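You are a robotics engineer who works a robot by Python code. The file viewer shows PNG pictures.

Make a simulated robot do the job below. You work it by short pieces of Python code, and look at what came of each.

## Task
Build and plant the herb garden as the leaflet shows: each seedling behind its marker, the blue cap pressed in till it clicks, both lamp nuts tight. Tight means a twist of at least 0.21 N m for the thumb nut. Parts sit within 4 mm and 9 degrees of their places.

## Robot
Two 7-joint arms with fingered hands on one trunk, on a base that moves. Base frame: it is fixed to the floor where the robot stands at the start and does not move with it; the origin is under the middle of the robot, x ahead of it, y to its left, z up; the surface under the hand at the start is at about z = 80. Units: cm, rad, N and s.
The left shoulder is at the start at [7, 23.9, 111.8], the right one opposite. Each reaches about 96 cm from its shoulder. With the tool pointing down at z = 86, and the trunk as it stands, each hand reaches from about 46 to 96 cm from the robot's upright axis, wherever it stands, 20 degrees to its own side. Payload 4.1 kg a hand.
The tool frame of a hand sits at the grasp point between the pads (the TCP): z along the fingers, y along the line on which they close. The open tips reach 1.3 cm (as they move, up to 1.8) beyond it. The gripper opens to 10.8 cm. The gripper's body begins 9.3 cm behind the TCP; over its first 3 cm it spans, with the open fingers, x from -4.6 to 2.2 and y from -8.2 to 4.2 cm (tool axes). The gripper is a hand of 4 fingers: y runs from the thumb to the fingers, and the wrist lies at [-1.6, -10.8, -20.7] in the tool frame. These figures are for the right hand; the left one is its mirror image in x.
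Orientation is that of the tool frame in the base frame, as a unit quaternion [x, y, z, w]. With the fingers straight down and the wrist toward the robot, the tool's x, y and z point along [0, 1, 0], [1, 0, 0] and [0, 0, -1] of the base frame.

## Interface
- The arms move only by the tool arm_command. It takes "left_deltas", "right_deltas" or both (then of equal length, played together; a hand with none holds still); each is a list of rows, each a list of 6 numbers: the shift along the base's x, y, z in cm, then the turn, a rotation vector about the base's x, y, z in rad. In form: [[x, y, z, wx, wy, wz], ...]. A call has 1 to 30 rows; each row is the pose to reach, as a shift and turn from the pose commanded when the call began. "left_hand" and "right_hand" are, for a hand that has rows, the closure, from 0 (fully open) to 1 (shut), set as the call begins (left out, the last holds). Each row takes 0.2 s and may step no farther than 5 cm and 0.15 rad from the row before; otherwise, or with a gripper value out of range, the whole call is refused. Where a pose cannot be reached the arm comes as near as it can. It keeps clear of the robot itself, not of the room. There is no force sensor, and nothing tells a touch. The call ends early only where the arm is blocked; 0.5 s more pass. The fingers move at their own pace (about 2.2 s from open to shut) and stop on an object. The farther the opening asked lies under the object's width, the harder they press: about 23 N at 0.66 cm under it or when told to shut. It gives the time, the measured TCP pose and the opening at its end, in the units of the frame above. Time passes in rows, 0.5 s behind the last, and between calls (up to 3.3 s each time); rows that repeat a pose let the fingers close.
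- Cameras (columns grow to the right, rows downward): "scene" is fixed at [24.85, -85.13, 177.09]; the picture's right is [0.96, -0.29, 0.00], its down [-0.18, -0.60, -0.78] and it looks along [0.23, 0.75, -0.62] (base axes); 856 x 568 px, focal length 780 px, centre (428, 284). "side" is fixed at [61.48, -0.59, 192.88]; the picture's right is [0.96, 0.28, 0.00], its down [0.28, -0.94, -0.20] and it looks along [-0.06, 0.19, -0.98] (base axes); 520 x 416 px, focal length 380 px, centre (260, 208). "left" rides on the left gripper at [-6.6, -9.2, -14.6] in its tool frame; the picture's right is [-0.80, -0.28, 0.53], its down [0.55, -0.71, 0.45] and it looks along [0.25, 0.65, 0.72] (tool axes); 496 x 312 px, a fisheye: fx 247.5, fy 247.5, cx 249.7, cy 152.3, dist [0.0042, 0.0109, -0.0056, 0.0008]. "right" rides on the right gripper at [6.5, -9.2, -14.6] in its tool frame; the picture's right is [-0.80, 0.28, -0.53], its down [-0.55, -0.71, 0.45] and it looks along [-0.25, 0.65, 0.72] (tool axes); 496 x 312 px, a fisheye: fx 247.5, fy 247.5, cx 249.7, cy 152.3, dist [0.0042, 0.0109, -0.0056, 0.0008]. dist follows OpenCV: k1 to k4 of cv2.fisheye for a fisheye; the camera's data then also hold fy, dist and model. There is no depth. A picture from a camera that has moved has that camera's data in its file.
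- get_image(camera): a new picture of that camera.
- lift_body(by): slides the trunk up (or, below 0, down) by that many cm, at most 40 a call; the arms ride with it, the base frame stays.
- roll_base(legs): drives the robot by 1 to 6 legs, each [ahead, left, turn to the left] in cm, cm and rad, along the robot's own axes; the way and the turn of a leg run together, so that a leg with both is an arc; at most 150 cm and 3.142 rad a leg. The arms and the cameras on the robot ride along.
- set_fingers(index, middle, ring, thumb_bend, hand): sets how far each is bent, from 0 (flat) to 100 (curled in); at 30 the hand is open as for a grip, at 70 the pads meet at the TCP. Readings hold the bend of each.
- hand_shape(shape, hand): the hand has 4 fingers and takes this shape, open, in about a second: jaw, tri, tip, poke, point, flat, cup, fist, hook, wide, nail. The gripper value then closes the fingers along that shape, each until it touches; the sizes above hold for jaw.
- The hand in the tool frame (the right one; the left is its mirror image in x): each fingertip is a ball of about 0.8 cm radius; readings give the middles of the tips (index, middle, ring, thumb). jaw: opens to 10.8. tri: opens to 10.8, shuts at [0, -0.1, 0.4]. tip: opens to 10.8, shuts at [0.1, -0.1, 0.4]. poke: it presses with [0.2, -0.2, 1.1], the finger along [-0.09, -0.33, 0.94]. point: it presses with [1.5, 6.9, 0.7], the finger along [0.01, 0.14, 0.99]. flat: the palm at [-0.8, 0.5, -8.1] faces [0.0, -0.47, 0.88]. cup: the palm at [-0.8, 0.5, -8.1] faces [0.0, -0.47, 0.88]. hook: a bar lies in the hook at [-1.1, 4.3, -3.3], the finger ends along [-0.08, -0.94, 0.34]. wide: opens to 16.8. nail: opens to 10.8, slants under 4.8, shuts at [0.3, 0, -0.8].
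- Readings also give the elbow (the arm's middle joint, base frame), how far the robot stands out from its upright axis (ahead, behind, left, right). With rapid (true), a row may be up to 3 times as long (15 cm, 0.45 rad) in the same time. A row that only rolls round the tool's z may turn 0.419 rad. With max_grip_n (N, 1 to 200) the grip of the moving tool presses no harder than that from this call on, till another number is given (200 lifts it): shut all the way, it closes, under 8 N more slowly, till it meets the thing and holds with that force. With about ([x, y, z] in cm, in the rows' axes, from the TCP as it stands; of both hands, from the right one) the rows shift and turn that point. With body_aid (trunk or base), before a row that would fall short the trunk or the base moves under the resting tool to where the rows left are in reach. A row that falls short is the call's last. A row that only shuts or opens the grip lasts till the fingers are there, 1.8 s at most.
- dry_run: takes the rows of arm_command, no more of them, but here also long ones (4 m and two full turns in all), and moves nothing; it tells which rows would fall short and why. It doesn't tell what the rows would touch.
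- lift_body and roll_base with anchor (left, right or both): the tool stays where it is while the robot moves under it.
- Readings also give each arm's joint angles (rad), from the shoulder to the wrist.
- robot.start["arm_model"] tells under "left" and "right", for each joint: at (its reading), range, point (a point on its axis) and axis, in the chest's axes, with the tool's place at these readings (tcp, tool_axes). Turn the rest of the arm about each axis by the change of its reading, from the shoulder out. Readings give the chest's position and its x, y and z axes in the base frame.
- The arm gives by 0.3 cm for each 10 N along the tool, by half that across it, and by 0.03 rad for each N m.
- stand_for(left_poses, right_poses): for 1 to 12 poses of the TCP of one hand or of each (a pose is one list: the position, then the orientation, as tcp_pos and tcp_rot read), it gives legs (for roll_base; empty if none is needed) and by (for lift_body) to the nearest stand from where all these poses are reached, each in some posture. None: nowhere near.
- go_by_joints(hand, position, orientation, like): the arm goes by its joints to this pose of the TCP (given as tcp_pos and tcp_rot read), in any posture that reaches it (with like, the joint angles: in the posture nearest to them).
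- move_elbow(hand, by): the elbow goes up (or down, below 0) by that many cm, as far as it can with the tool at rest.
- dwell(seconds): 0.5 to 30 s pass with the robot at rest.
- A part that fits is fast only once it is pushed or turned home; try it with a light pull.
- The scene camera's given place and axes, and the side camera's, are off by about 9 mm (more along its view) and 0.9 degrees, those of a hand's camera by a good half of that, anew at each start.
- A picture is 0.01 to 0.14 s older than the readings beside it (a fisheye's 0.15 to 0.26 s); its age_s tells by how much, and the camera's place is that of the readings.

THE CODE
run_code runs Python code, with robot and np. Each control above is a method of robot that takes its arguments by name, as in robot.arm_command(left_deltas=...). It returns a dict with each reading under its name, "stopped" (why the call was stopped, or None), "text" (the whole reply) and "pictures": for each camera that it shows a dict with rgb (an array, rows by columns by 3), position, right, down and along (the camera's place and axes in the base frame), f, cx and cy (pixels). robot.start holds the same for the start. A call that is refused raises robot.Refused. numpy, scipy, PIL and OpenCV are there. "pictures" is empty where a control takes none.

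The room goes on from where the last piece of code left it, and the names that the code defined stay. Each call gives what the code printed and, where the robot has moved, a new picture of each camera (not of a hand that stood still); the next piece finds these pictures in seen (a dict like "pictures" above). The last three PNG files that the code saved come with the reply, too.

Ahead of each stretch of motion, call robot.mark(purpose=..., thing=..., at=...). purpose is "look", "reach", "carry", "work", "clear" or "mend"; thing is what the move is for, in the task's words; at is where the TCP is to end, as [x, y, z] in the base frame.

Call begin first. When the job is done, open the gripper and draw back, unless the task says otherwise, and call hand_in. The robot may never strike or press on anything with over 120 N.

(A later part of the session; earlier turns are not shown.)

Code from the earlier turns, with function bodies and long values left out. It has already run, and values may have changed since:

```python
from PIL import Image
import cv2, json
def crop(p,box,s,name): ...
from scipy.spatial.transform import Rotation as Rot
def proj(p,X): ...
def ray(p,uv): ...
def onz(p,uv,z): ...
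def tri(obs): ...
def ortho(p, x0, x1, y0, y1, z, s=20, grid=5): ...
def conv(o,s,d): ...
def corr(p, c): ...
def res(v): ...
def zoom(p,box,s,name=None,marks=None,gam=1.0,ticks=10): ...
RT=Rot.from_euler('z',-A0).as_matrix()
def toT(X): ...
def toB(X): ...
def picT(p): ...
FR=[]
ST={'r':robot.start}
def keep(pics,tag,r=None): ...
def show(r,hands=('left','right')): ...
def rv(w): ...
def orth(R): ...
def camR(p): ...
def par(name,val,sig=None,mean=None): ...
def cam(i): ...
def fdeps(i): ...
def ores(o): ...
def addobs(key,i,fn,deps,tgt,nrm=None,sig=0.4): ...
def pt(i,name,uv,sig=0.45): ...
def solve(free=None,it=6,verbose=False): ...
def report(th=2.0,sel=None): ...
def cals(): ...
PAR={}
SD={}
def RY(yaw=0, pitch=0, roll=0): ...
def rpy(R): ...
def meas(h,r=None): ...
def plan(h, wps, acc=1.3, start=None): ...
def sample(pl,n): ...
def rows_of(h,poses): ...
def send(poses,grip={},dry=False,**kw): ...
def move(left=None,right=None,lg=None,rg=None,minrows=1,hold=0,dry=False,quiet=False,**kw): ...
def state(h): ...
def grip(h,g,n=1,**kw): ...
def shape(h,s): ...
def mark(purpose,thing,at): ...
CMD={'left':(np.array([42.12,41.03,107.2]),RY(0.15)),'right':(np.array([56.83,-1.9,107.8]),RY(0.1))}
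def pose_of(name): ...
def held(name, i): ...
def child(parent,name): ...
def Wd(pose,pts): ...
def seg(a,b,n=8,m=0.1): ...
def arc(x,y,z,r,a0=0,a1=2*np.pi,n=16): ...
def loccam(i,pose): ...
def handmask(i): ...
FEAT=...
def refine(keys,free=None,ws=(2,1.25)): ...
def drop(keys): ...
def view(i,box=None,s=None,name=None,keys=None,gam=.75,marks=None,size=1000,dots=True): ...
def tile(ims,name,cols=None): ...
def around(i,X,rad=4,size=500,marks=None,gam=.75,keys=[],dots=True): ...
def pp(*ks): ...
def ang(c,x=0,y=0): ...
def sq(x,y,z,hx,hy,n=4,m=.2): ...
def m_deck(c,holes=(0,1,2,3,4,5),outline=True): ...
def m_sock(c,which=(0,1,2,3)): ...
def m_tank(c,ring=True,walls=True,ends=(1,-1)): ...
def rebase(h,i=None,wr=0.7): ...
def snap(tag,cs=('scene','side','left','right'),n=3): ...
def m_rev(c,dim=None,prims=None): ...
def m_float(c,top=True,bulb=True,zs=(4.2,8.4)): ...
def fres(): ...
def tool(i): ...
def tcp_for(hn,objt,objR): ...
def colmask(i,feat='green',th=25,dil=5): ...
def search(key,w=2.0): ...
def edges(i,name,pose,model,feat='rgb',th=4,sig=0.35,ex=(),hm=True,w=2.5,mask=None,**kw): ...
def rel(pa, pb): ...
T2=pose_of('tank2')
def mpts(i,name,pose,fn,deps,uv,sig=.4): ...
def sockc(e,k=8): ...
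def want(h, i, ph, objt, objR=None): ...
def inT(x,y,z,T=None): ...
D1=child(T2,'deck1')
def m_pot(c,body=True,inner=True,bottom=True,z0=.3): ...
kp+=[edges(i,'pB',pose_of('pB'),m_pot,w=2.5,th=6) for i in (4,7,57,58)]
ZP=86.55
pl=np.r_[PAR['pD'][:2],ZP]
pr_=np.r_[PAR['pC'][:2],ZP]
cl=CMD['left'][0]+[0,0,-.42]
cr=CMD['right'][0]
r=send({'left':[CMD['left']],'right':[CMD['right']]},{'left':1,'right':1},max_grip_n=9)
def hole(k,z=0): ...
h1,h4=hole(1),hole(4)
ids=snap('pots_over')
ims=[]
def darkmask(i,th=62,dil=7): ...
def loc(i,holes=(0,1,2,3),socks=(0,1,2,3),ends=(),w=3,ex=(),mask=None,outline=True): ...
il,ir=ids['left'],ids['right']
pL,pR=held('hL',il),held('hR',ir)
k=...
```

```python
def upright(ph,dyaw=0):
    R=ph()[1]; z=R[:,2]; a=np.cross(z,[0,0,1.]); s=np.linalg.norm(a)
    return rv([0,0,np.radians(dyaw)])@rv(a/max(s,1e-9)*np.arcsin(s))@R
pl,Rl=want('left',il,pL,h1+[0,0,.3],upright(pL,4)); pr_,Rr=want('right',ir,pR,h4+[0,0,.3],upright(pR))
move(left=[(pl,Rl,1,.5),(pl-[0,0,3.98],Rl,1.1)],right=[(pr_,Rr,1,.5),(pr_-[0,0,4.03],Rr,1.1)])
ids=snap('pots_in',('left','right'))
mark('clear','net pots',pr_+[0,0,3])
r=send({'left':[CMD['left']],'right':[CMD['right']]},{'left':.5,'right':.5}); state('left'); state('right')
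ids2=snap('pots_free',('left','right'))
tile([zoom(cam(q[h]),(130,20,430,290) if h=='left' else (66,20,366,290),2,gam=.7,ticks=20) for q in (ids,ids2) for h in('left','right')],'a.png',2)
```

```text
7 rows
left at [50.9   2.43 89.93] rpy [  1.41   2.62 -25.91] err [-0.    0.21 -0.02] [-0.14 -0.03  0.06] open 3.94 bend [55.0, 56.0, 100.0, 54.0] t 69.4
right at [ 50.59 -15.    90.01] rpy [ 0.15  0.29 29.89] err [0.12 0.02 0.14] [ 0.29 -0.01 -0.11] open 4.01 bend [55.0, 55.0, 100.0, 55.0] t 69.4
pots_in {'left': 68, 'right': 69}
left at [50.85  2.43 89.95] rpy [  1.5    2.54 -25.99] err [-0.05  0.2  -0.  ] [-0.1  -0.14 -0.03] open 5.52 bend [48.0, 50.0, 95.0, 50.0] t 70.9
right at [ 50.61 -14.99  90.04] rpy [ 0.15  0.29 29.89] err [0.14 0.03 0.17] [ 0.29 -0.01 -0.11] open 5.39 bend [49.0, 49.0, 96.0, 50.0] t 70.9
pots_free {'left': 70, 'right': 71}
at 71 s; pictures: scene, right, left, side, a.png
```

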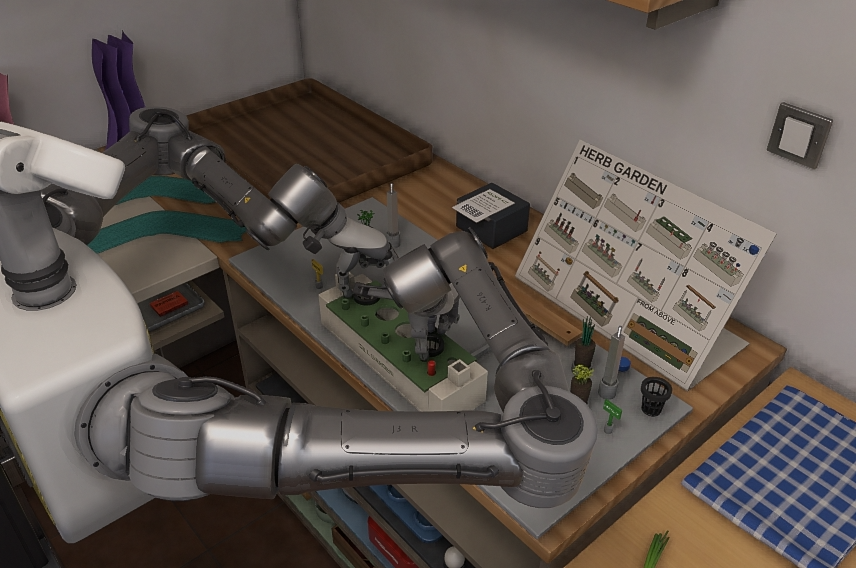

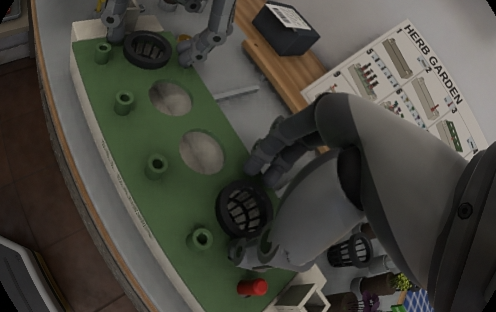

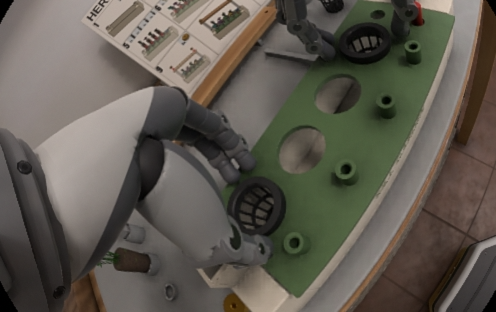

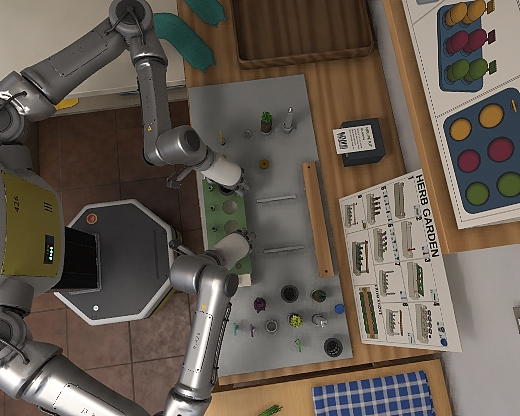

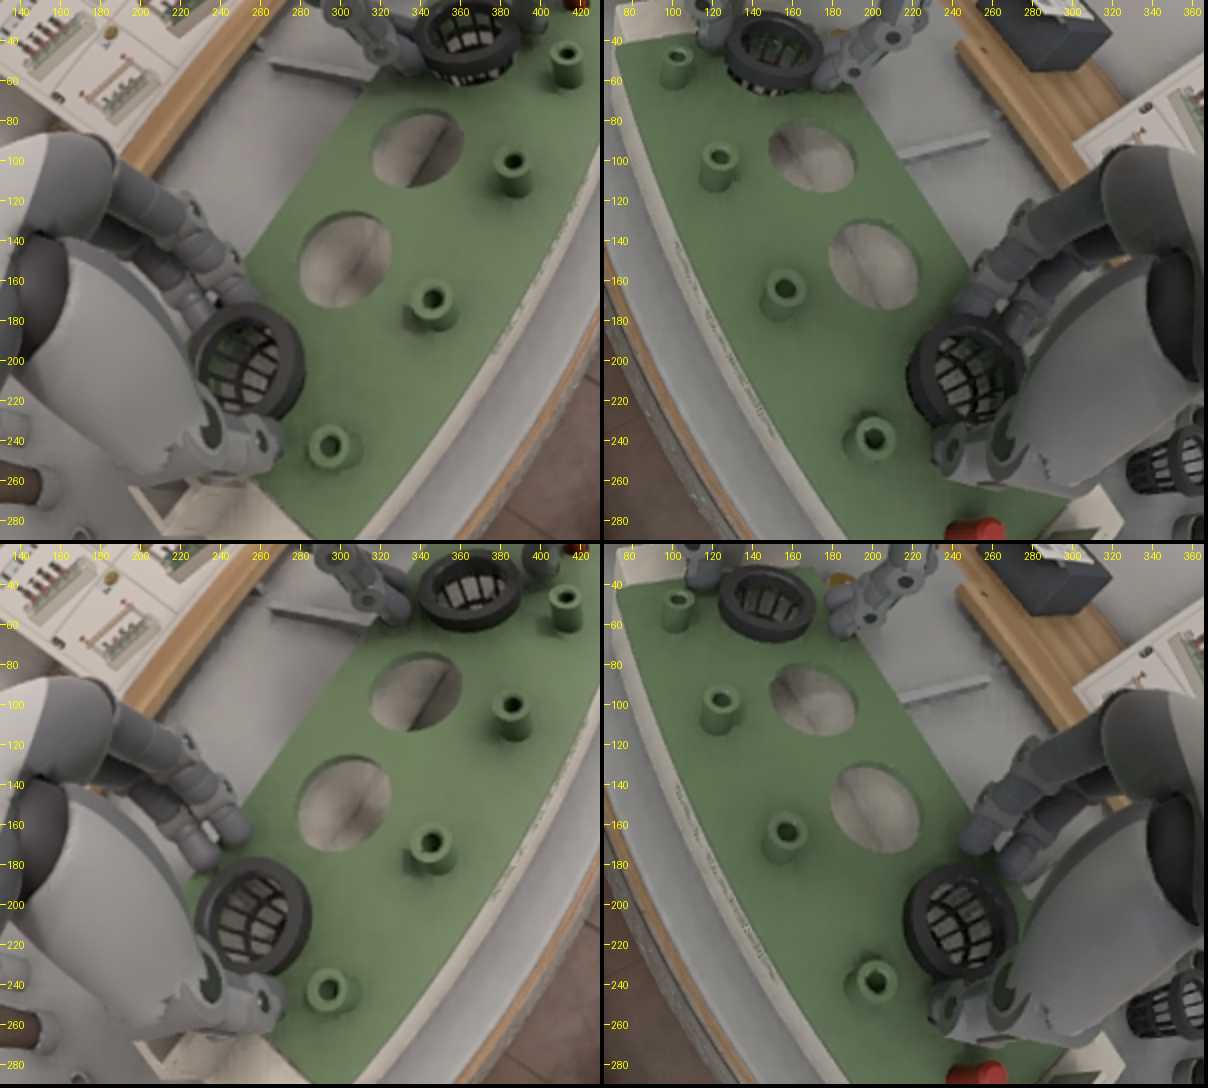

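```python
loc(71,holes=(1,2),ex=[(205,170,290,250),(120,20,190,75)]); rebase('right',71,wr=.5)
cl,cr=CMD['left'][0],CMD['right'][0]; pa=np.r_[PAR['pA'][:2],86.5]
mark('reach','net pot',pa)
move(left=[(cl+[0,0,7],None,3,4),((57,15,99),-40)],right=[((*cr[:2],95.5),None,3,3),((*pa[:2],95.5),40,4,3.5),(pa,40,2)],rg=.4)
ids=snap('at_potA',('left','right'))
i=ids['right']; k=[edges(i,'pA',pose_of('pA'),m_pot,w=4,th=6)]; refine(k,['f%d'%i],ws=(3,2)); t,R=tool(i); print(t,PAR['pA'][:3],PAR['f%d'%i][:3])
```

```text
loc 71 right rms 0.95 tool [ 50.59 -14.91  89.89] corr [ 0.05  0.12 -0.05] sd [0.01 0.01 0.02]
rebase right [0.13 0.11 0.01] [ 0.18  0.04 -0.1 ]
13 rows
left at [52.93  6.62 97.56] rpy [  1.11   1.77 -30.72] err [-4.07 -8.38 -1.44] [1.94 0.8  9.27] open 5.42 bend [50.0, 50.0, 95.0, 51.0] t 73.1
right at [ 59.78 -24.78  95.44] rpy [-0.03  0.11 36.82] err [-4.33  4.38  8.94] [-0.09  0.07 -3.18] open 6.34 bend [46.0, 46.0, 95.0, 47.0] t 73.1
at_potA {'left': 72, 'right': 73}
[ 59.83 -24.66  95.35] [ 64.11 -29.16  81.16] [ 0.04  0.09 -0.13]
at 73 s; pictures: scene, right, left, side
```

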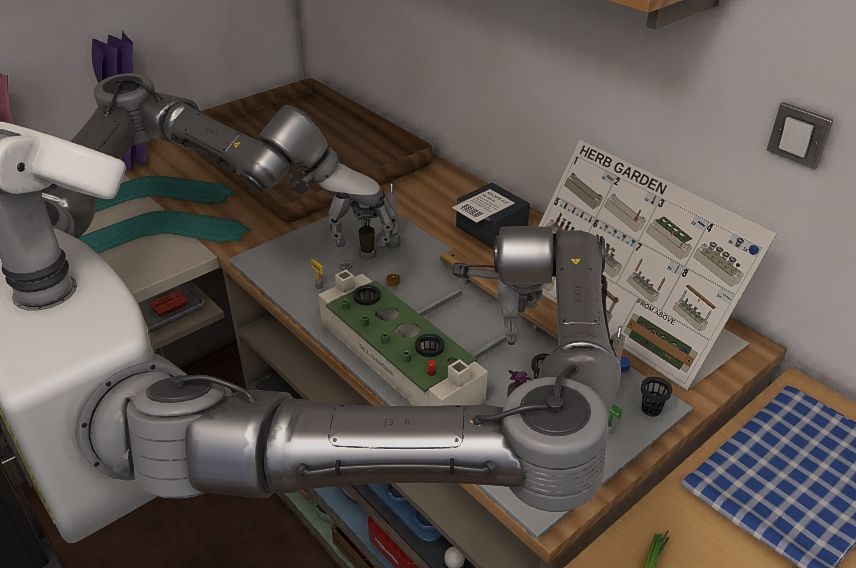

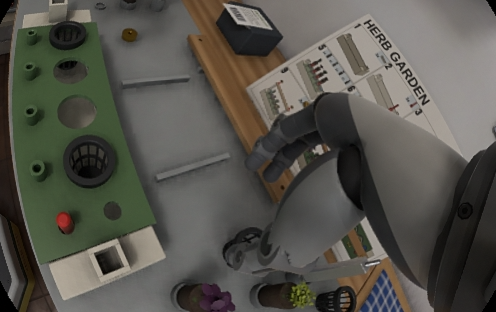

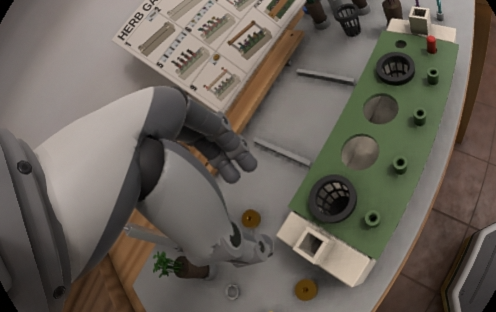

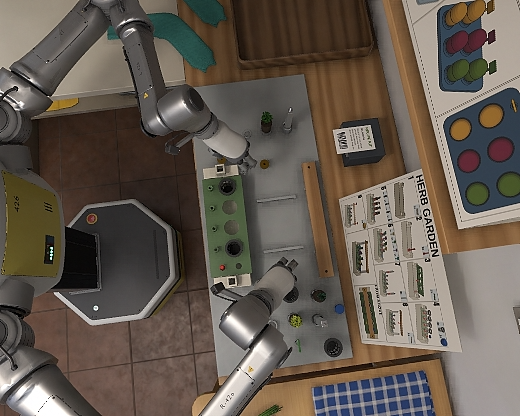

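```python
print(ST['r']['text']); print([k for k in ST['r']])
```

```text
time: 73.1
left_tcp_pos: [45.66, 27.58, 97.56]
left_tcp_rot: [0.747, 0.664, -0.003, -0.018]
left_opening: 5.42
left_shape: tri
left_bend: [50.0, 50.0, 95.0, 51.0]
left_fingertips: [[-0.95, 3.43, 0.63], [0.88, 3.33, 0.52], [2.71, -0.79, -5.94], [0.33, -3.44, 0.3]]
left_joint angles: [1.319, 1.141, -1.169, 2.274, 1.115, -1.178, 0.974]
left_elbow: [9.43, 52.5, 116.67]
right_tcp_pos: [64.69, 1.68, 95.44]
right_tcp_rot: [0.252, 0.968, -0.001, 0.0]
right_opening: 6.34
right_shape: tri
right_bend: [46.0, 46.0, 95.0, 47.0]
right_fingertips: [[1.05, 3.96, 0.51], [-1.05, 4.01, 0.53], [-2.71, -0.84, -6.03], [-0.32, -4.01, 0.37]]
right_joint angles: [1.342, 1.166, -1.213, 1.639, -1.574, 0.915, -3.004]
right_elbow: [50.39, -40.25, 117.29]
right hand out of reach, approached as far as the arm can: row 7 (row 7: joint 7 at its end (1 is at the shoulder); short by 1.7 cm and 0.017 rad)
left joints allow a turn about the tool's z of: [3.84, -2.094]
right joints allow a turn about the tool's z of: [6.283, 0.0]
trunk travel left (down, up): [-62.9, 31.1]
robot x, y, heading: [-3.01, -8.53, 0.421]
stands out: [72.7, 28.9, 57.4, 58.4]
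chest position: [-2.25, -8.28, 112.33]
chest axes: [[0.9131, 0.4077, -0.0042], [-0.4077, 0.9131, 0.0002], [0.0039, 0.0015, 1.0]]
['stopped', 'text', 'time', 'left_tcp_pos', 'left_tcp_rot', 'left_opening', 'left_shape', 'left_bend', 'left_fingertips', 'left_joint angles', 'left_elbow', 'right_tcp_pos', 'right_tcp_rot', 'right_opening', 'right_shape', 'right_bend', 'right_fingertips', 'right_joint angles', 'right_elbow', 'right hand out of reach, approached as far as the arm can', "left joints allow a turn about the tool's z of", "right joints allow a turn about the tool's z of", 'trunk travel left (down, up)', 'robot x, y, heading', 'stands out', 'chest position', 'chest axes', 'pictures']
at 73 s; pictures: none, as the robot has not moved
```

```python
AM=robot.start['arm_model']
def fk(h,q):
    m=AM[h]; R=np.eye(3); t=np.zeros(3); pts=[]; axs=[]
    for k in range(7):
        a=np.array(m['axis'][k]); p=np.array(m['point'][k]); pts.append(R@p+t); axs.append(R@a)
        Rk=rv(a/np.linalg.norm(a)*(q[k]-m['at'][k])); t=t+R@(p-Rk@p); R=R@Rk
    r=ST['r']; C=RT@orth(np.array(r['chest axes']).T); c=toT(r['chest position'])
    return c+C@(R@np.array(m['tcp'])+t),C@R@orth(np.array(m['tool_axes']).T),np.array(pts)@C.T+c,np.array(axs)@C.T
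def ikstep(h,q,p,R,it=30,lim=True):
    q=np.array(q,float); rg=np.array(AM[h]['range'])
    for _ in range(it):
        t,Rq,P_,A=fk(h,q); e=np.r_[(p-t)/30,Rot.from_matrix(R@Rq.T).as_rotvec()]
        if np.abs(e).max()<2e-4: break
        J=np.r_[np.cross(A,t-P_).T/30,A.T]; dq=J.T@np.linalg.solve(J@J.T+1e-4*np.eye(6),e); dq*=min(1,.3/np.abs(dq).max()); q=q+dq
        if lim: q=np.clip(q,rg[:,0],rg[:,1])
    return q,np.abs(e).max()
for h in('left','right'):
    q=ST['r'][h+'_joint angles']; t,R,P_,A=fk(h,q); print(h,t,meas(h)[0],rpy(R))
q0=np.array(ST['r']['right_joint angles'])
qalt,e=ikstep('right',[1.34,1.17,-1.2,1.9,1.4,-.9,.1],*meas('right')); print('other wrist',qalt,e)
for nm,p in dict(potA=(64.1,-29.2,86.5),h2=(50.6,-3.3,90),h3=(50.5,-9.1,90),cap=(77.7,-35.2,83),caphole=(51.2,-19.9,90),chives=(72,-30.7,87),nutR=(49,-23.9,104)).items():
    out=[]
    for qq in (q0,qalt):
        o=[]
        for y in (-90,-60,-30,0,15,30,45,60,90):
            q,e=ikstep('right',qq,np.array(p),RY(30),lim=False); q,e=ikstep('right',q,np.array(p),RY(y),lim=False)
            rg=np.array(AM['right']['range']); bad=[k+1 for k in range(7) if q[k]<rg[k,0] or q[k]>rg[k,1]]
            o.append('%d:%s'%(y,'far' if e>.003 else (''.join(map(str,bad)) or 'ok')))
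        out.append(' '.join(o))
    print(nm,'\n  now ',out[0],'\n  alt ',out[1])
```

```text
left [52.73  6.3  97.81] [52.93  6.62 97.56] [  1.29   1.64 -30.66]
right [ 59.46 -24.98  95.66] [ 59.78 -24.78  95.44] [-0.13 -0.11 36.97]
other wrist [ 1.3   1.17 -1.21  2.03  1.25 -0.95  0.61] 8.138096931785126e-06
potA 
  now  -90:ok -60:ok -30:ok 0:ok 15:ok 30:7 45:7 60:7 90:7 
  alt  -90:6 -60:ok -30:ok 0:ok 15:ok 30:ok 45:ok 60:ok 90:ok
h2 
  now  -90:6 -60:6 -30:ok 0:ok 15:ok 30:ok 45:ok 60:ok 90:7 
  alt  -90:67 -60:6 -30:6 0:ok 15:ok 30:ok 45:ok 60:ok 90:ok
h3 
  now  -90:6 -60:6 -30:ok 0:ok 15:ok 30:ok 45:ok 60:7 90:7 
  alt  -90:67 -60:6 -30:6 0:ok 15:ok 30:ok 45:ok 60:ok 90:ok
cap 
  now  -90:far -60:ok -30:ok 0:ok 15:7 30:7 45:7 60:far 90:far 
  alt  -90:far -60:ok -30:ok 0:ok 15:ok 30:ok 45:ok 60:ok 90:far
caphole 
  now  -90:6 -60:6 -30:ok 0:ok 15:ok 30:ok 45:ok 60:7 90:7 
  alt  -90:67 -60:6 -30:ok 0:ok 15:ok 30:ok 45:ok 60:ok 90:ok
chives 
  now  -90:ok -60:ok -30:ok 0:ok 15:ok 30:7 45:7 60:7 90:7 
  alt  -90:ok -60:ok -30:ok 0:ok 15:ok 30:ok 45:ok 60:ok 90:ok
nutR 
  now  -90:6 -60:6 -30:ok 0:ok 15:ok 30:ok 45:ok 60:7 90:7 
  alt  -90:67 -60:6 -30:ok 0:ok 15:ok 30:ok 45:ok 60:ok 90:ok
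at 73 s; pictures: none, as the robot has not moved
```

```python
def send(poses,grip={},dry=False,**kw):
    n=len(next(iter(poses.values())))
    for s in range(0,n,30):
        a={h+'_deltas':rows_of(h,ps[s:s+30]) for h,ps in poses.items()}
        if dry: return robot.dry_run(**a)
        if n>3:
            d=robot.dry_run(**a)
            if 'every row is in reach' not in d['text']: print(d['text']); raise RuntimeError('dry run: not in reach; nothing moved in this call')
        if s==0: a.update({h+'_hand':float(g) for h,g in grip.items()})
        r=robot.arm_command(**a,**kw); ST['r']=r
        short=[k for k in r if 'out of reach' in k or 'short' in k]
        if r['stopped'] or short:
            print(r['text'])
            for h in poses: CMD[h]=meas(h)
            raise RuntimeError('stopped: '+str(r['stopped'])+str(short))
        for h,ps in poses.items(): CMD[h]=ps[s:s+30][-1]
    return r
loc(73,holes=(1,2,4)); loc(72,holes=(1,2,4),ends=(1,))
for h in('left','right'): CMD[h]=tool(ids[h])
FEAT['brown']=lambda a:np.concatenate([(a[...,0:1]-a[...,2:3])*4,np.sqrt(a[...,1:2]/255.)*255],-1)
def m_plug(c,z0=1.7,z1=None,top=True,bottom=False):
    def pr(d):
        H,rt,rb=d; zz=z1 or H-.15; o=[('side',z0,rb+(rt-rb)*z0/H,zz,rb+(rt-rb)*zz/H,7)]
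        if top: o+=[('near',H,rt,7,1.2)]
        if bottom: o+=[('near',0,rb,7,1.3)]
        return o
    return m_rev(c,'sdim',pr)
par('sdim',[6.0,1.65,1.3],.4)
G={'basil':[(62,(198,65)),(47,(417,50))],'chives':[(62,(262,25)),(42,(403,-3))]}
for n,xy in dict(basil=(55.2,-30.6),chives=(72.2,-30.9),thyme=(65.4,-37.2),parsley=(64.6,21.6)).items(): par(n,[*xy,81.3,0,0,0],[2,2,.03,.01,.01,.001])
VW=dict(basil=(26,60,62,47,4),chives=(26,60,37,4),thyme=(26,25,60,62,4),parsley=(5,6,10,66,57))
ims=[]
for n,fs in VW.items():
    for i in fs[:4]+fs[4:]:
        cs,_=m_plug(loccam(i,pose_of(n))); ims.append(around(i,PAR[n][:3]+[0,0,4.5],6,300,marks=[Wd(pose_of(n),np.concatenate(cs()))]))
    if len(fs)==4: ims.append(Image.new('RGB',(10,10)))
tile(ims,'a.png',5)
```

```text
loc 73 right rms 1.03 tool [ 59.71 -24.62  95.51] corr [-0.08  0.12  0.04] sd [0.02 0.01 0.02]
loc 72 left rms 0.93 tool [53.11  6.55 97.52] corr [ 0.17 -0.04 -0.07] sd [0.02 0.01 0.02]
at 73 s; pictures: a.png
```

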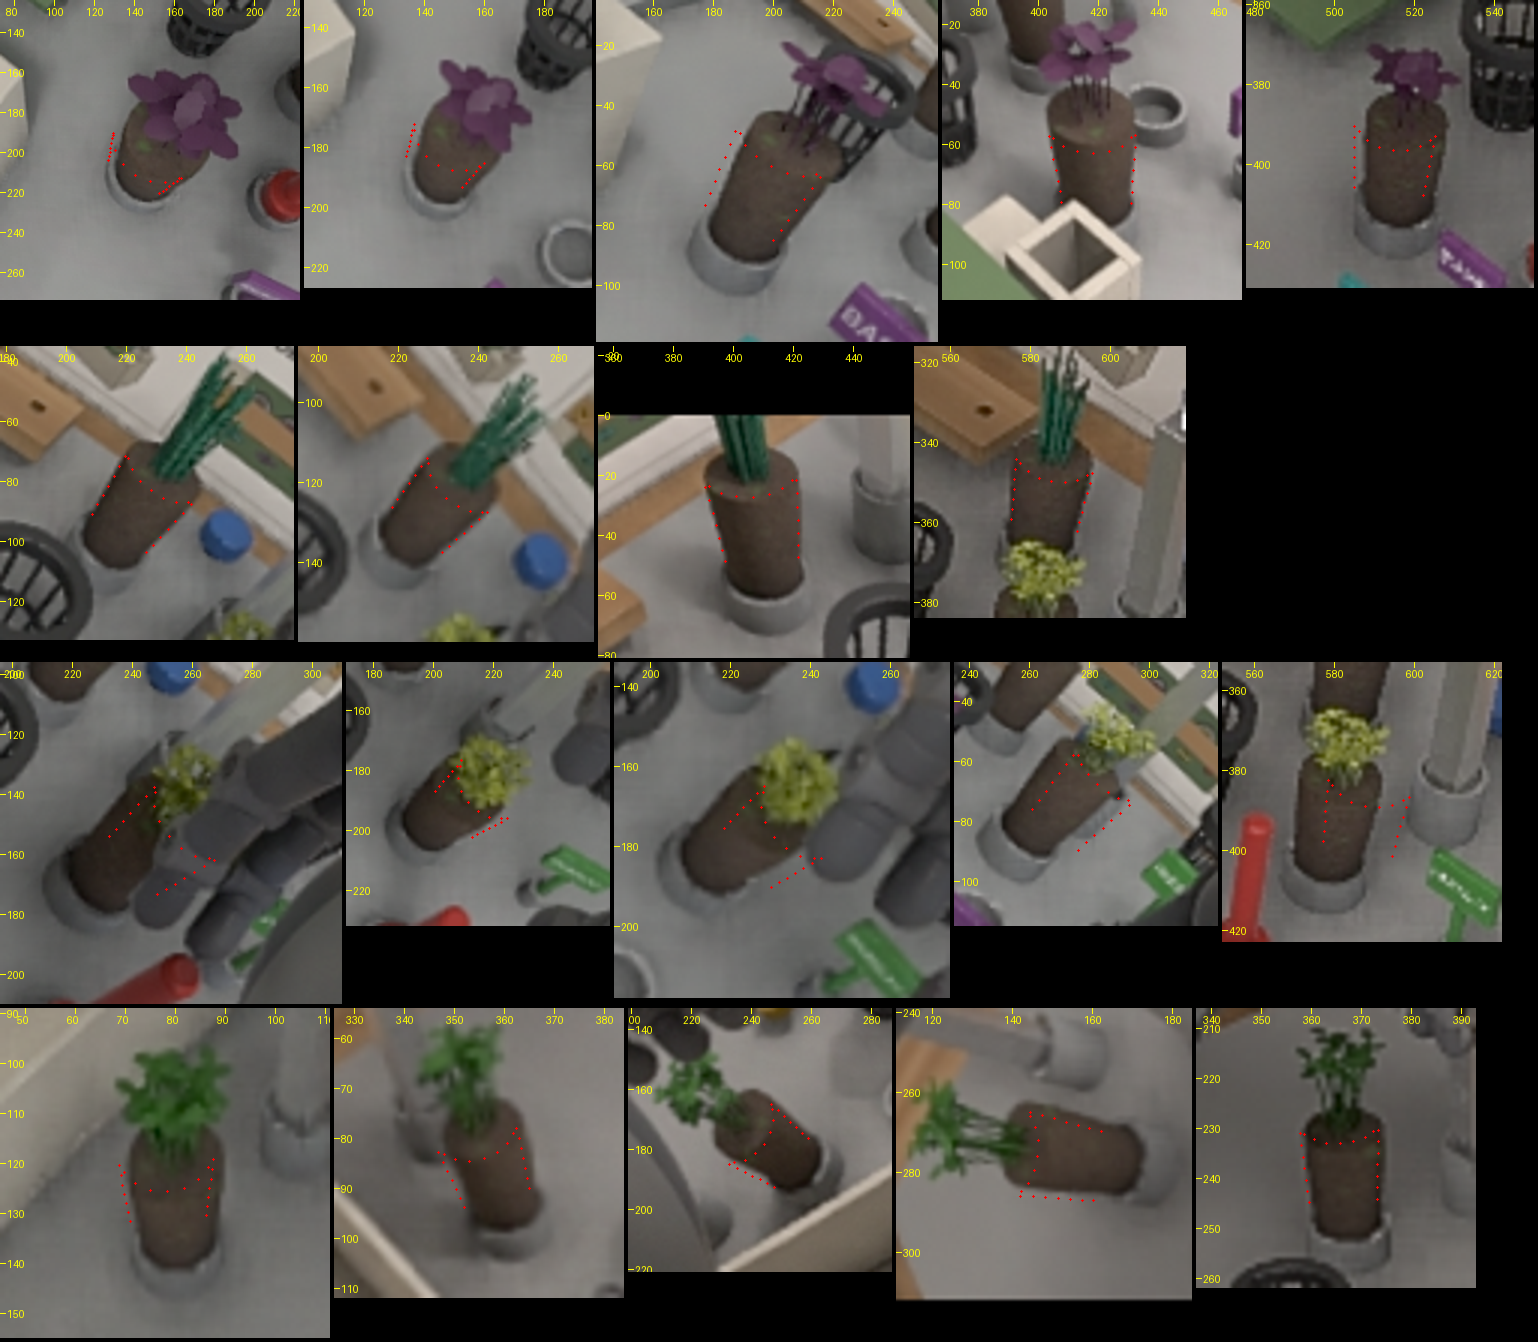

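```python
PAR['sdim'][:]=[6.3,1.62,1.3]; PAR['thyme'][:2]=[64.8,-36.5]; PAR['basil'][:2]=[55.4,-30.85]; PAR['parsley'][:2]=[64.75,21.2]; PAR['chives'][:2]=[72.3,-30.9]
ksd=[]
for n,fs in VW.items():
    for i in fs: ksd.append(edges(i,n,pose_of(n),m_plug,feat='brown',w=3,th=5,top=False,z0=2.2,z1=5.8))
fr=list(VW)+['sdim']; refine(ksd,fr,ws=(2.5,1.5))
for i,n in ((47,'basil'),(37,'chives'),(10,'parsley')): ksd.append(edges(i,n,pose_of(n),m_plug,feat='rgb',w=3,th=3,top=True,z0=2.2,z1=5.8))
print(refine(ksd,fr,ws=(2,1.5))); pp(*fr)
def m_cap(c,stem=False):
    def pr(d):
        H,r,h,rs=d; return [('far',H,r,8),('side',H-h,r,H,r,3),('near',H-h,r,8)]
    return m_rev(c,'cdim',pr)
par('cdim',[1.6,1.25,.7,.8],[.5,.2,.3,.2]); par('cap0',[77.65,-35.3,81.15,0,0,0],[1,1,.03,.01,.01,.001])
kc=[edges(i,'cap',pose_of('cap0'),m_cap,feat='blue',w=2,th=5) for i in (26,25,60,7,58,2,10,14,57)]
print(refine(kc,['cap0','cdim'],ws=(1.5,1.25))); pp('cap0','cdim')
tile([around(i,PAR[n][:3]+[0,0,4.5],6,300,keys=[(i,n)]) for i,n in ((47,'basil'),(37,'chives'),(62,'thyme'),(66,'parsley'),(4,'thyme'))]+[around(i,PAR['cap0'][:3]+[0,0,1],3,300,keys=[(i,'cap')]) for i in (26,60,2,14,57)],'a.png',5)
```

```text
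0.7770384444774577
basil [ 55.48 -30.86  81.34   0.37   0.26  -0.  ] sd [0.03 0.02 0.03 0.27 0.4  0.06]
chives [ 72.08 -30.87  81.29  -0.13  -0.28  -0.  ] sd [0.03 0.02 0.03 0.31 0.42 0.06]
thyme [ 64.57 -36.37  81.31   0.05  -0.06  -0.  ] sd [0.04 0.02 0.03 0.31 0.51 0.06]
parsley [64.59 21.15 81.26 -0.44  0.11 -0.  ] sd [0.03 0.03 0.03 0.38 0.37 0.06]
sdim [5.97 1.69 1.31] sd [0.03 0.01 0.01]
1.0258035246122783
cap0 [ 77.79 -35.32  81.15   0.22  -0.4   -0.  ] sd [0.02 0.01 0.03 0.53 0.54 0.06]
cdim [1.56 1.21 0.97 0.8 ] sd [0.04 0.01 0.03 0.2 ]
at 73 s; pictures: a.png
```

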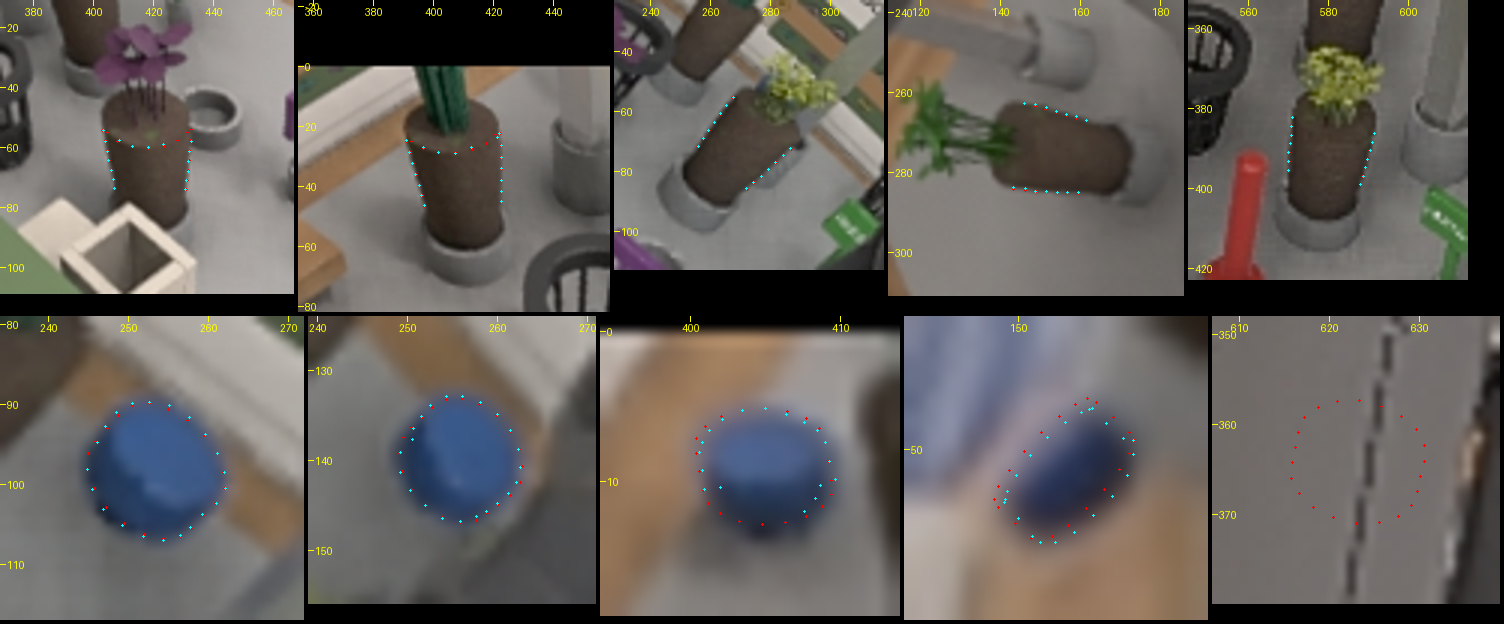

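```python
pa=np.r_[PAR['pA'][:2],86.45]
mark('reach','net pot',pa)
move(left=[((58,16,99),-40)],right=[((*pa[:2],94.5),12,3,3),(pa,12,2)],rg=.43)
ids=snap('at_potA',('left','right'))
i=ids['right']; k=[edges(i,'pA',pose_of('pA'),m_pot,w=4,th=6)]; refine(k,['f%d'%i],ws=(3,2)); t,R=tool(i); print(t,PAR['pA'][:3],PAR['f%d'%i][:3])
view(i,(130,60,370,300),3,'a.png')
```

```text
10 rows
left at [57.71 16.06 98.92] rpy [ -0.25   0.05 -40.1 ] err [-0.29  0.06 -0.08] [-0.16  0.2  -0.1 ] open 5.42 bend [50.0, 50.0, 95.0, 51.0] t 75.6
right at [ 63.98 -28.99  86.43] rpy [ 0.16 -0.31 12.25] err [-0.13  0.17 -0.02] [ 0.22 -0.27  0.25] open 6.16 bend [47.0, 47.0, 95.0, 47.0] t 75.6
at_potA {'left': 74, 'right': 75}
[ 63.92 -29.06  86.46] [ 64.11 -29.16  81.16] [ 0.04 -0.09  0.03]
at 76 s; pictures: scene, right, left, side, a.png
```

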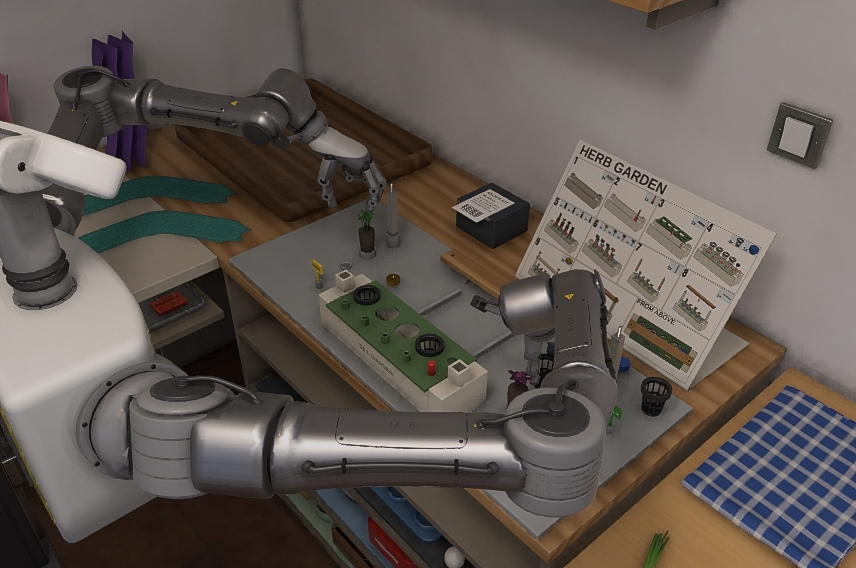

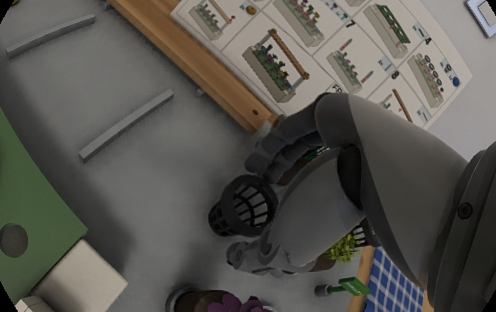

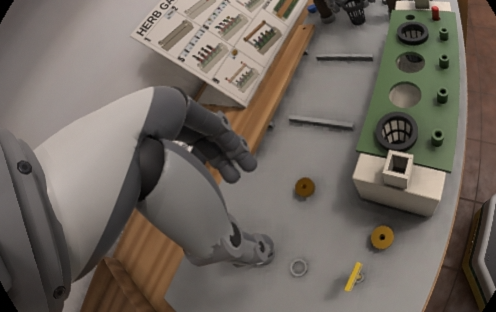

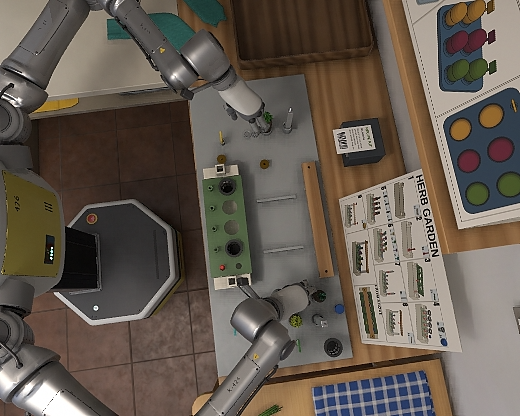

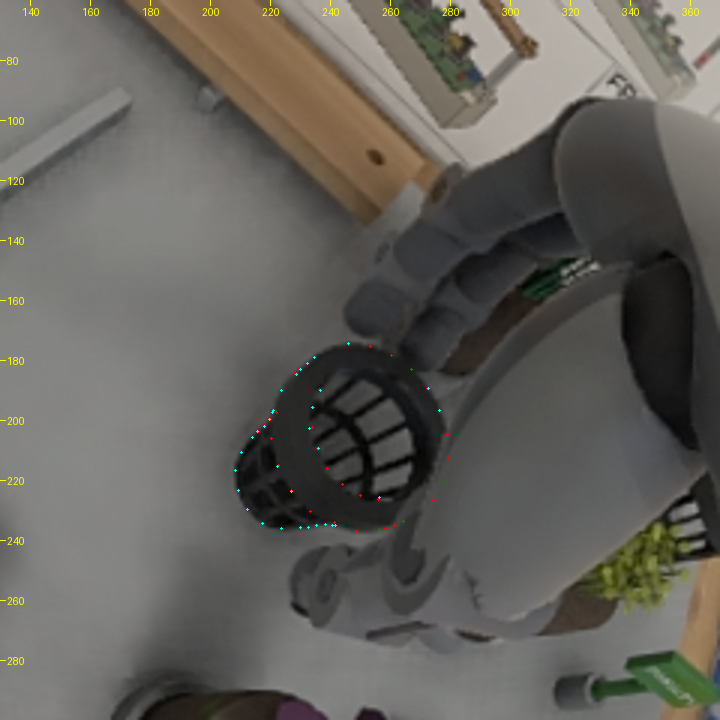

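```python
CMD['right']=(tool(i)[0].copy(),CMD['right'][1]); c=CMD['right'][0]
grip('right',1)
h2=hole(2); mark('carry','net pot',h2+[0,0,1.6])
move(right=[((*c[:2],96.5),None,3.5,4),((*h2[:2]+[.1,.05],96.5),28,4.2,2),((*h2[:2]+[.1,.05],94.3),28,2)])
def pot_over(k,tag):
    ids=snap(tag,('left','right','scene')); il,ir=ids['left'],ids['right']
    hs=[q for q in (0,1,2,3) if q+1 not in FILLED and q+1!=k]
    loc(ir,holes=hs+[4],ex=[(195,170,280,250)],mask=darkmask(ir))
    nm='h%d'%ir; par(nm,[-.1,0,-5.15,0,0,0],[.5,.5,.4,.1,.1,.001]); ph=held(nm,ir)
    loc(il,holes=hs,ends=(1,),mask=darkmask(il))
    ks=[edges(ir,nm,ph,m_pot,w=4,th=6),edges(il,nm,ph,m_pot,w=3,th=6)]
    print(refine(ks,[nm],ws=(3,2,1.5))); pp(nm); print('off',ph()[0]-hole(k),ph()[1][:,2])
    tile([around(q,ph()[0]+[0,0,1.5],7,500,keys=ks) for q in (ir,il,ids['scene'])],'a.png')
    return ir,ph
FILLED=[1,4]; ir,ph=pot_over(2,'pot2_over')
```

```text
right at [ 64.01 -29.04  86.5 ] rpy [ 0.16 -0.31 12.25] err [0.09 0.02 0.04] [ 0.22 -0.27  0.25] open 4.25 bend [56.0, 56.0, 96.0, 54.0] t 76.9
  tips [[0.85, 2.58, 0.39], [-0.91, 2.71, 0.46], [-2.7, -0.75, -6.21], [-0.3, -3.2, 0.29]]
14 rows
right at [50.88 -3.42 94.31] rpy [ 0.22 -0.29 27.93] err [ 0.17 -0.14  0.01] [ 0.33 -0.15 -0.07] open 4.05 bend [56.0, 56.0, 100.0, 55.0] t 80.9
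pot2_over {'left': 76, 'right': 77, 'scene': 78}
loc 77 right rms 0.80 tool [50.95 -3.29 94.17] corr [ 0.08  0.1  -0.11] sd [0.02 0.01 0.03]
loc 76 left rms 0.90 tool [57.83 16.14 98.89] corr [ 0.07 -0.05 -0.09] sd [0.02 0.02 0.05]
1.3513597390136651
h77 [-0.01 -0.16 -5.06 -0.87 -3.63 -0.  ] sd [0.02 0.02 0.02 0.24 0.24 0.06]
off [ 0.41 -0.09  0.85] [-0.07 -0.02  1.  ]
at 81 s; pictures: scene, right, side, a.png
```

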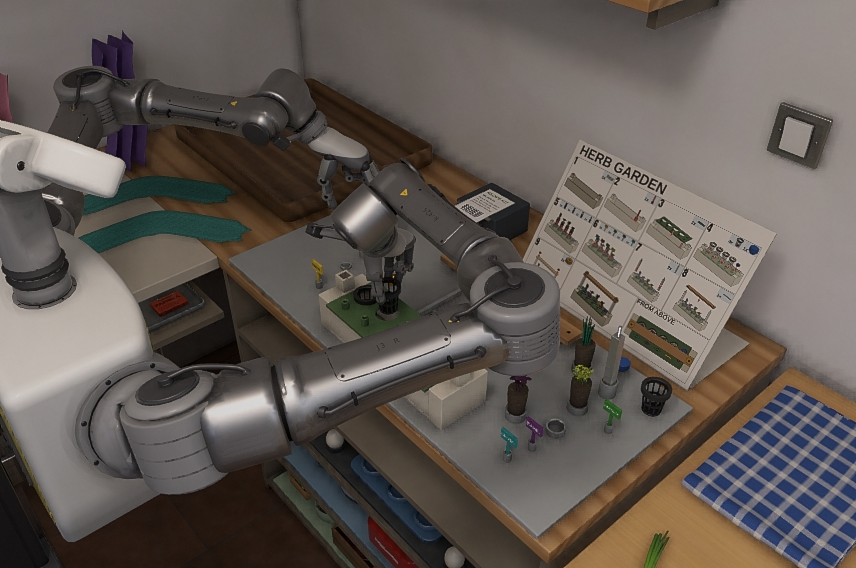

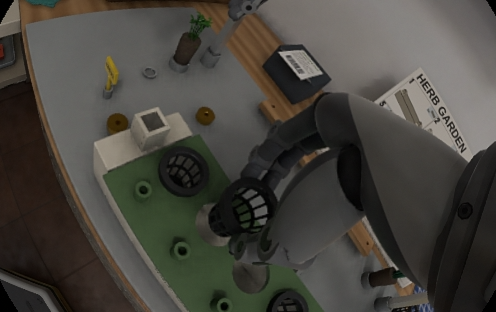

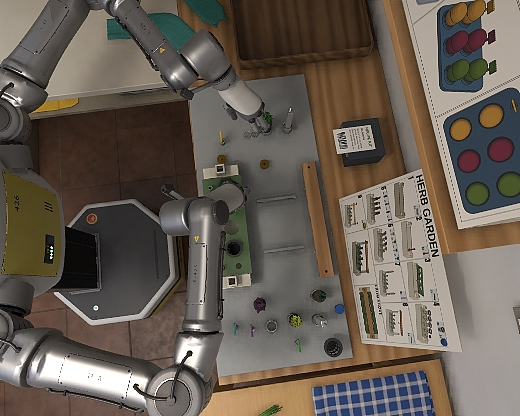

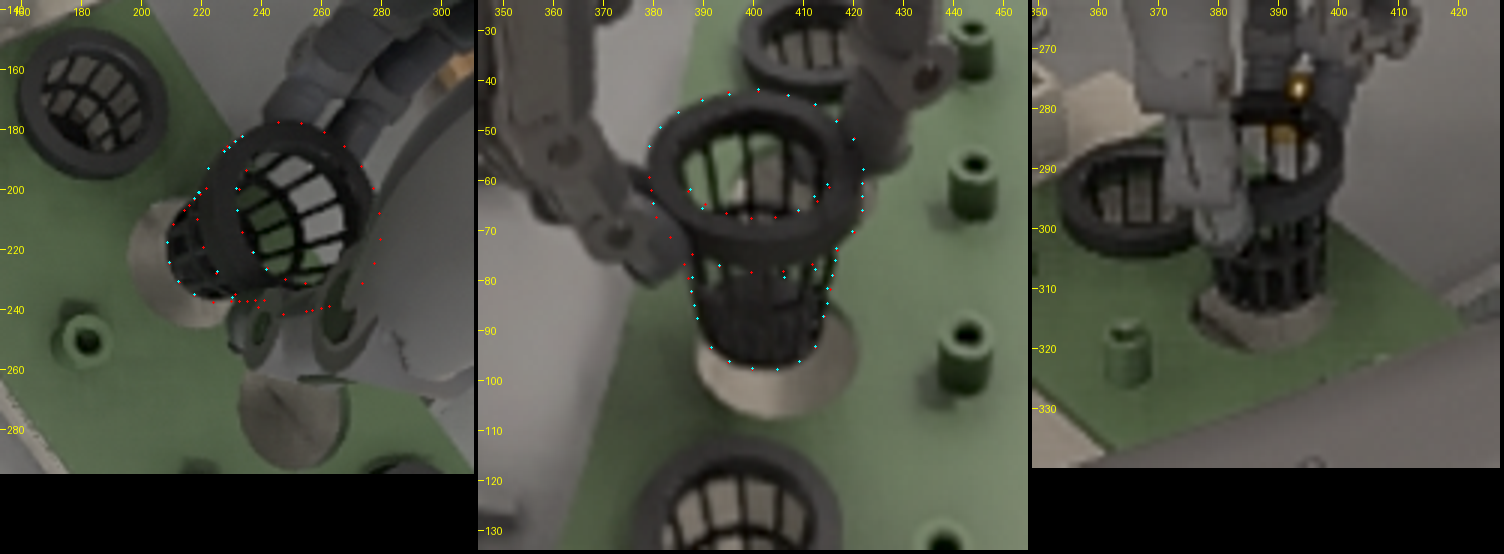

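```python
def pot_in(k,ir,ph):
    p,R=want('right',ir,ph,hole(k)+[0,0,.3],upright(ph))
    move(right=[(p,R,1,.5),(p-[0,0,3.95],R,1.1)])
    mark('clear','net pot',p); grip('right',.5); FILLED.append(k)
    return p-[0,0,3.95]
c=pot_in(2,ir,ph)
off=CMD['right'][0]-meas('right')[0]
pb=np.r_[PAR['pB'][:2],86.5]; mark('reach','net pot',pb)
move(right=[((*c[:2],100),None,3,5),((*pb[:2],101),-3,4.4,4),(pb,-3,2.5)],rg=.42)
ids=snap('at_potB',('left','right'))
i=ids['right']; k=[edges(i,'pB',pose_of('pB'),m_pot,w=4,th=6)]; refine(k,['f%d'%i],ws=(3,2)); t,R=tool(i); print(t,PAR['pB'][:3],PAR['f%d'%i][:3])
view(i,(130,60,370,300),3,'a.png')
```

```text
7 rows
right at [50.84 -3.19 89.87] rpy [ 0.84  3.2  28.07] err [ 0.21 -0.11  0.08] [ 0.38 -0.52  0.03] open 4.08 bend [56.0, 56.0, 100.0, 55.0] t 82.8
right at [50.83 -3.19 89.88] rpy [ 0.69  3.27 27.85] err [ 0.21 -0.1   0.09] [ 0.21 -0.53 -0.18] open 5.72 bend [47.0, 49.0, 96.0, 50.0] t 84.3
  tips [[0.88, 3.86, 0.41], [-0.89, 3.61, 0.47], [-2.68, -0.76, -6.13], [-0.32, -3.51, 0.3]]
22 rows
right at [ 73.82 -44.85  86.54] rpy [ 0.16 -0.03 -2.81] err [ 0.21 -0.26  0.04] [ 0.16 -0.04  0.19] open 6.27 bend [47.0, 47.0, 95.0, 47.0] t 89.8
at_potB {'left': 79, 'right': 80}
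[ 73.76 -44.88  86.52] [ 73.61 -44.59  81.23] [-0.01 -0.07 -0.02]
at 90 s; pictures: scene, right, side, a.png
```

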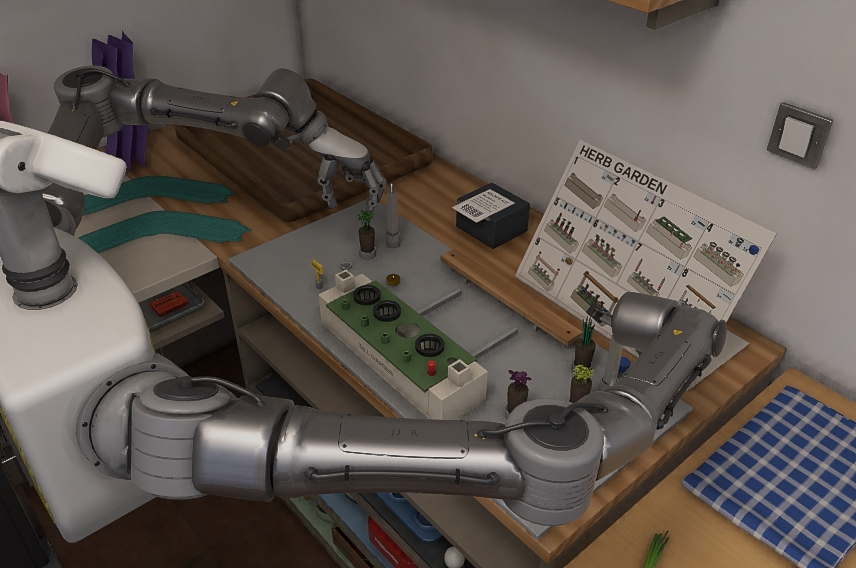

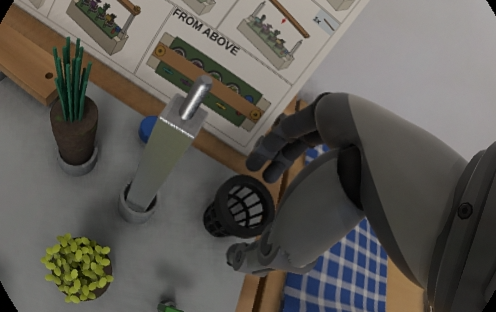

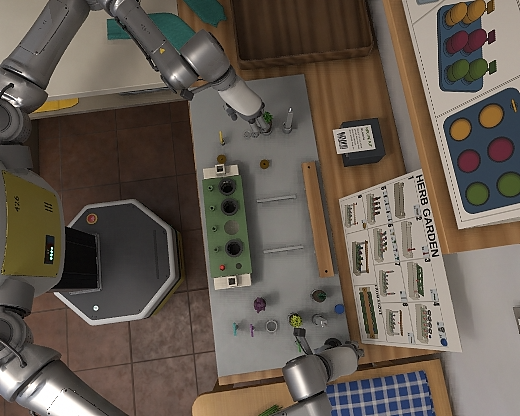

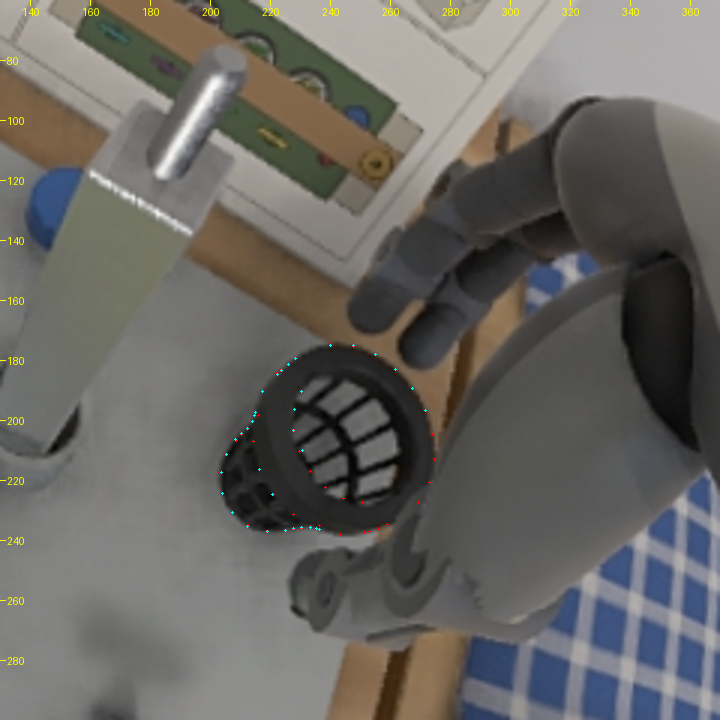

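```python
CMD['right']=(tool(i)[0].copy(),CMD['right'][1]); c=CMD['right'][0]+[-.05,.25,0]
r=send({'right':[(c,CMD['right'][1])]*4},{'right':1}); state('right')
```

```text
right at [ 73.84 -44.44  86.38] rpy [ 0.16 -0.03 -2.81] err [ 0.13  0.19 -0.14] [ 0.16 -0.04  0.19] open 4.5 bend [55.0, 55.0, 95.0, 52.0] t 91.1
at 91 s; pictures: scene, right, side
```

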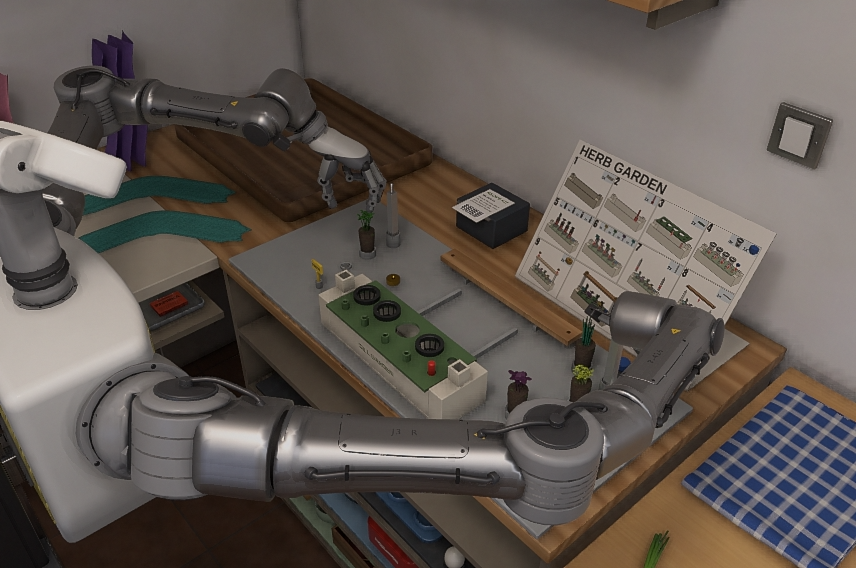

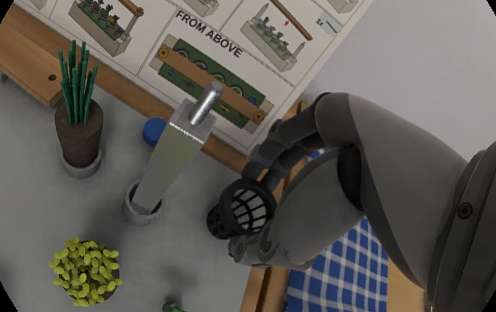

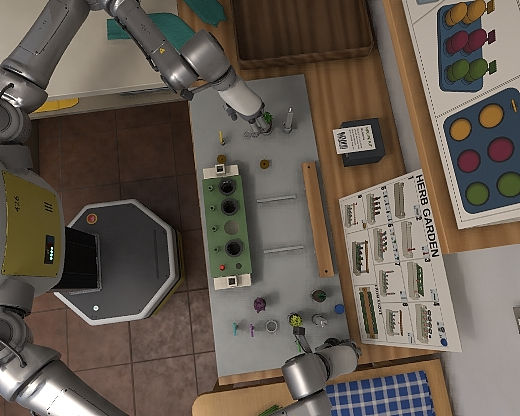

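```python
h3=hole(3); mark('carry','net pot',h3+[0,0,1.6])
move(right=[((*c[:2],104),None,3.8,4),((62,-30,103.5),10,4.4,6),((*h3[:2],99),27,4.4,2.5),((*h3[:2],94.3),27,2)])
ir,ph=pot_over(3,'pot3_over')
zoom(FR[80],(120,0,330,150),6,'b.png',gam=.8)
```

```text
20 rows
right at [50.57 -8.93 94.27] rpy [ 0.36  0.01 27.36] err [ 0.06  0.19 -0.03] [0.32 0.17 0.36] open 4.09 bend [56.0, 56.0, 100.0, 55.0] t 96.3
pot3_over {'left': 81, 'right': 82, 'scene': 83}
loc 82 right rms 0.85 tool [50.57 -8.82 94.19] corr [ 0.02  0.1  -0.09] sd [0.01 0.01 0.02]
loc 81 left rms 0.80 tool [57.82 16.13 98.9 ] corr [ 0.06 -0.1  -0.02] sd [0.02 0.02 0.05]
1.3734717552384073
h82 [-0.18 -0.14 -5.19 -1.19 -0.29 -0.  ] sd [0.02 0.02 0.02 0.21 0.23 0.06]
off [-0.05  0.12  0.71] [-0.01  0.01  1.  ]
at 96 s; pictures: scene, right, side, a.png, b.png
```

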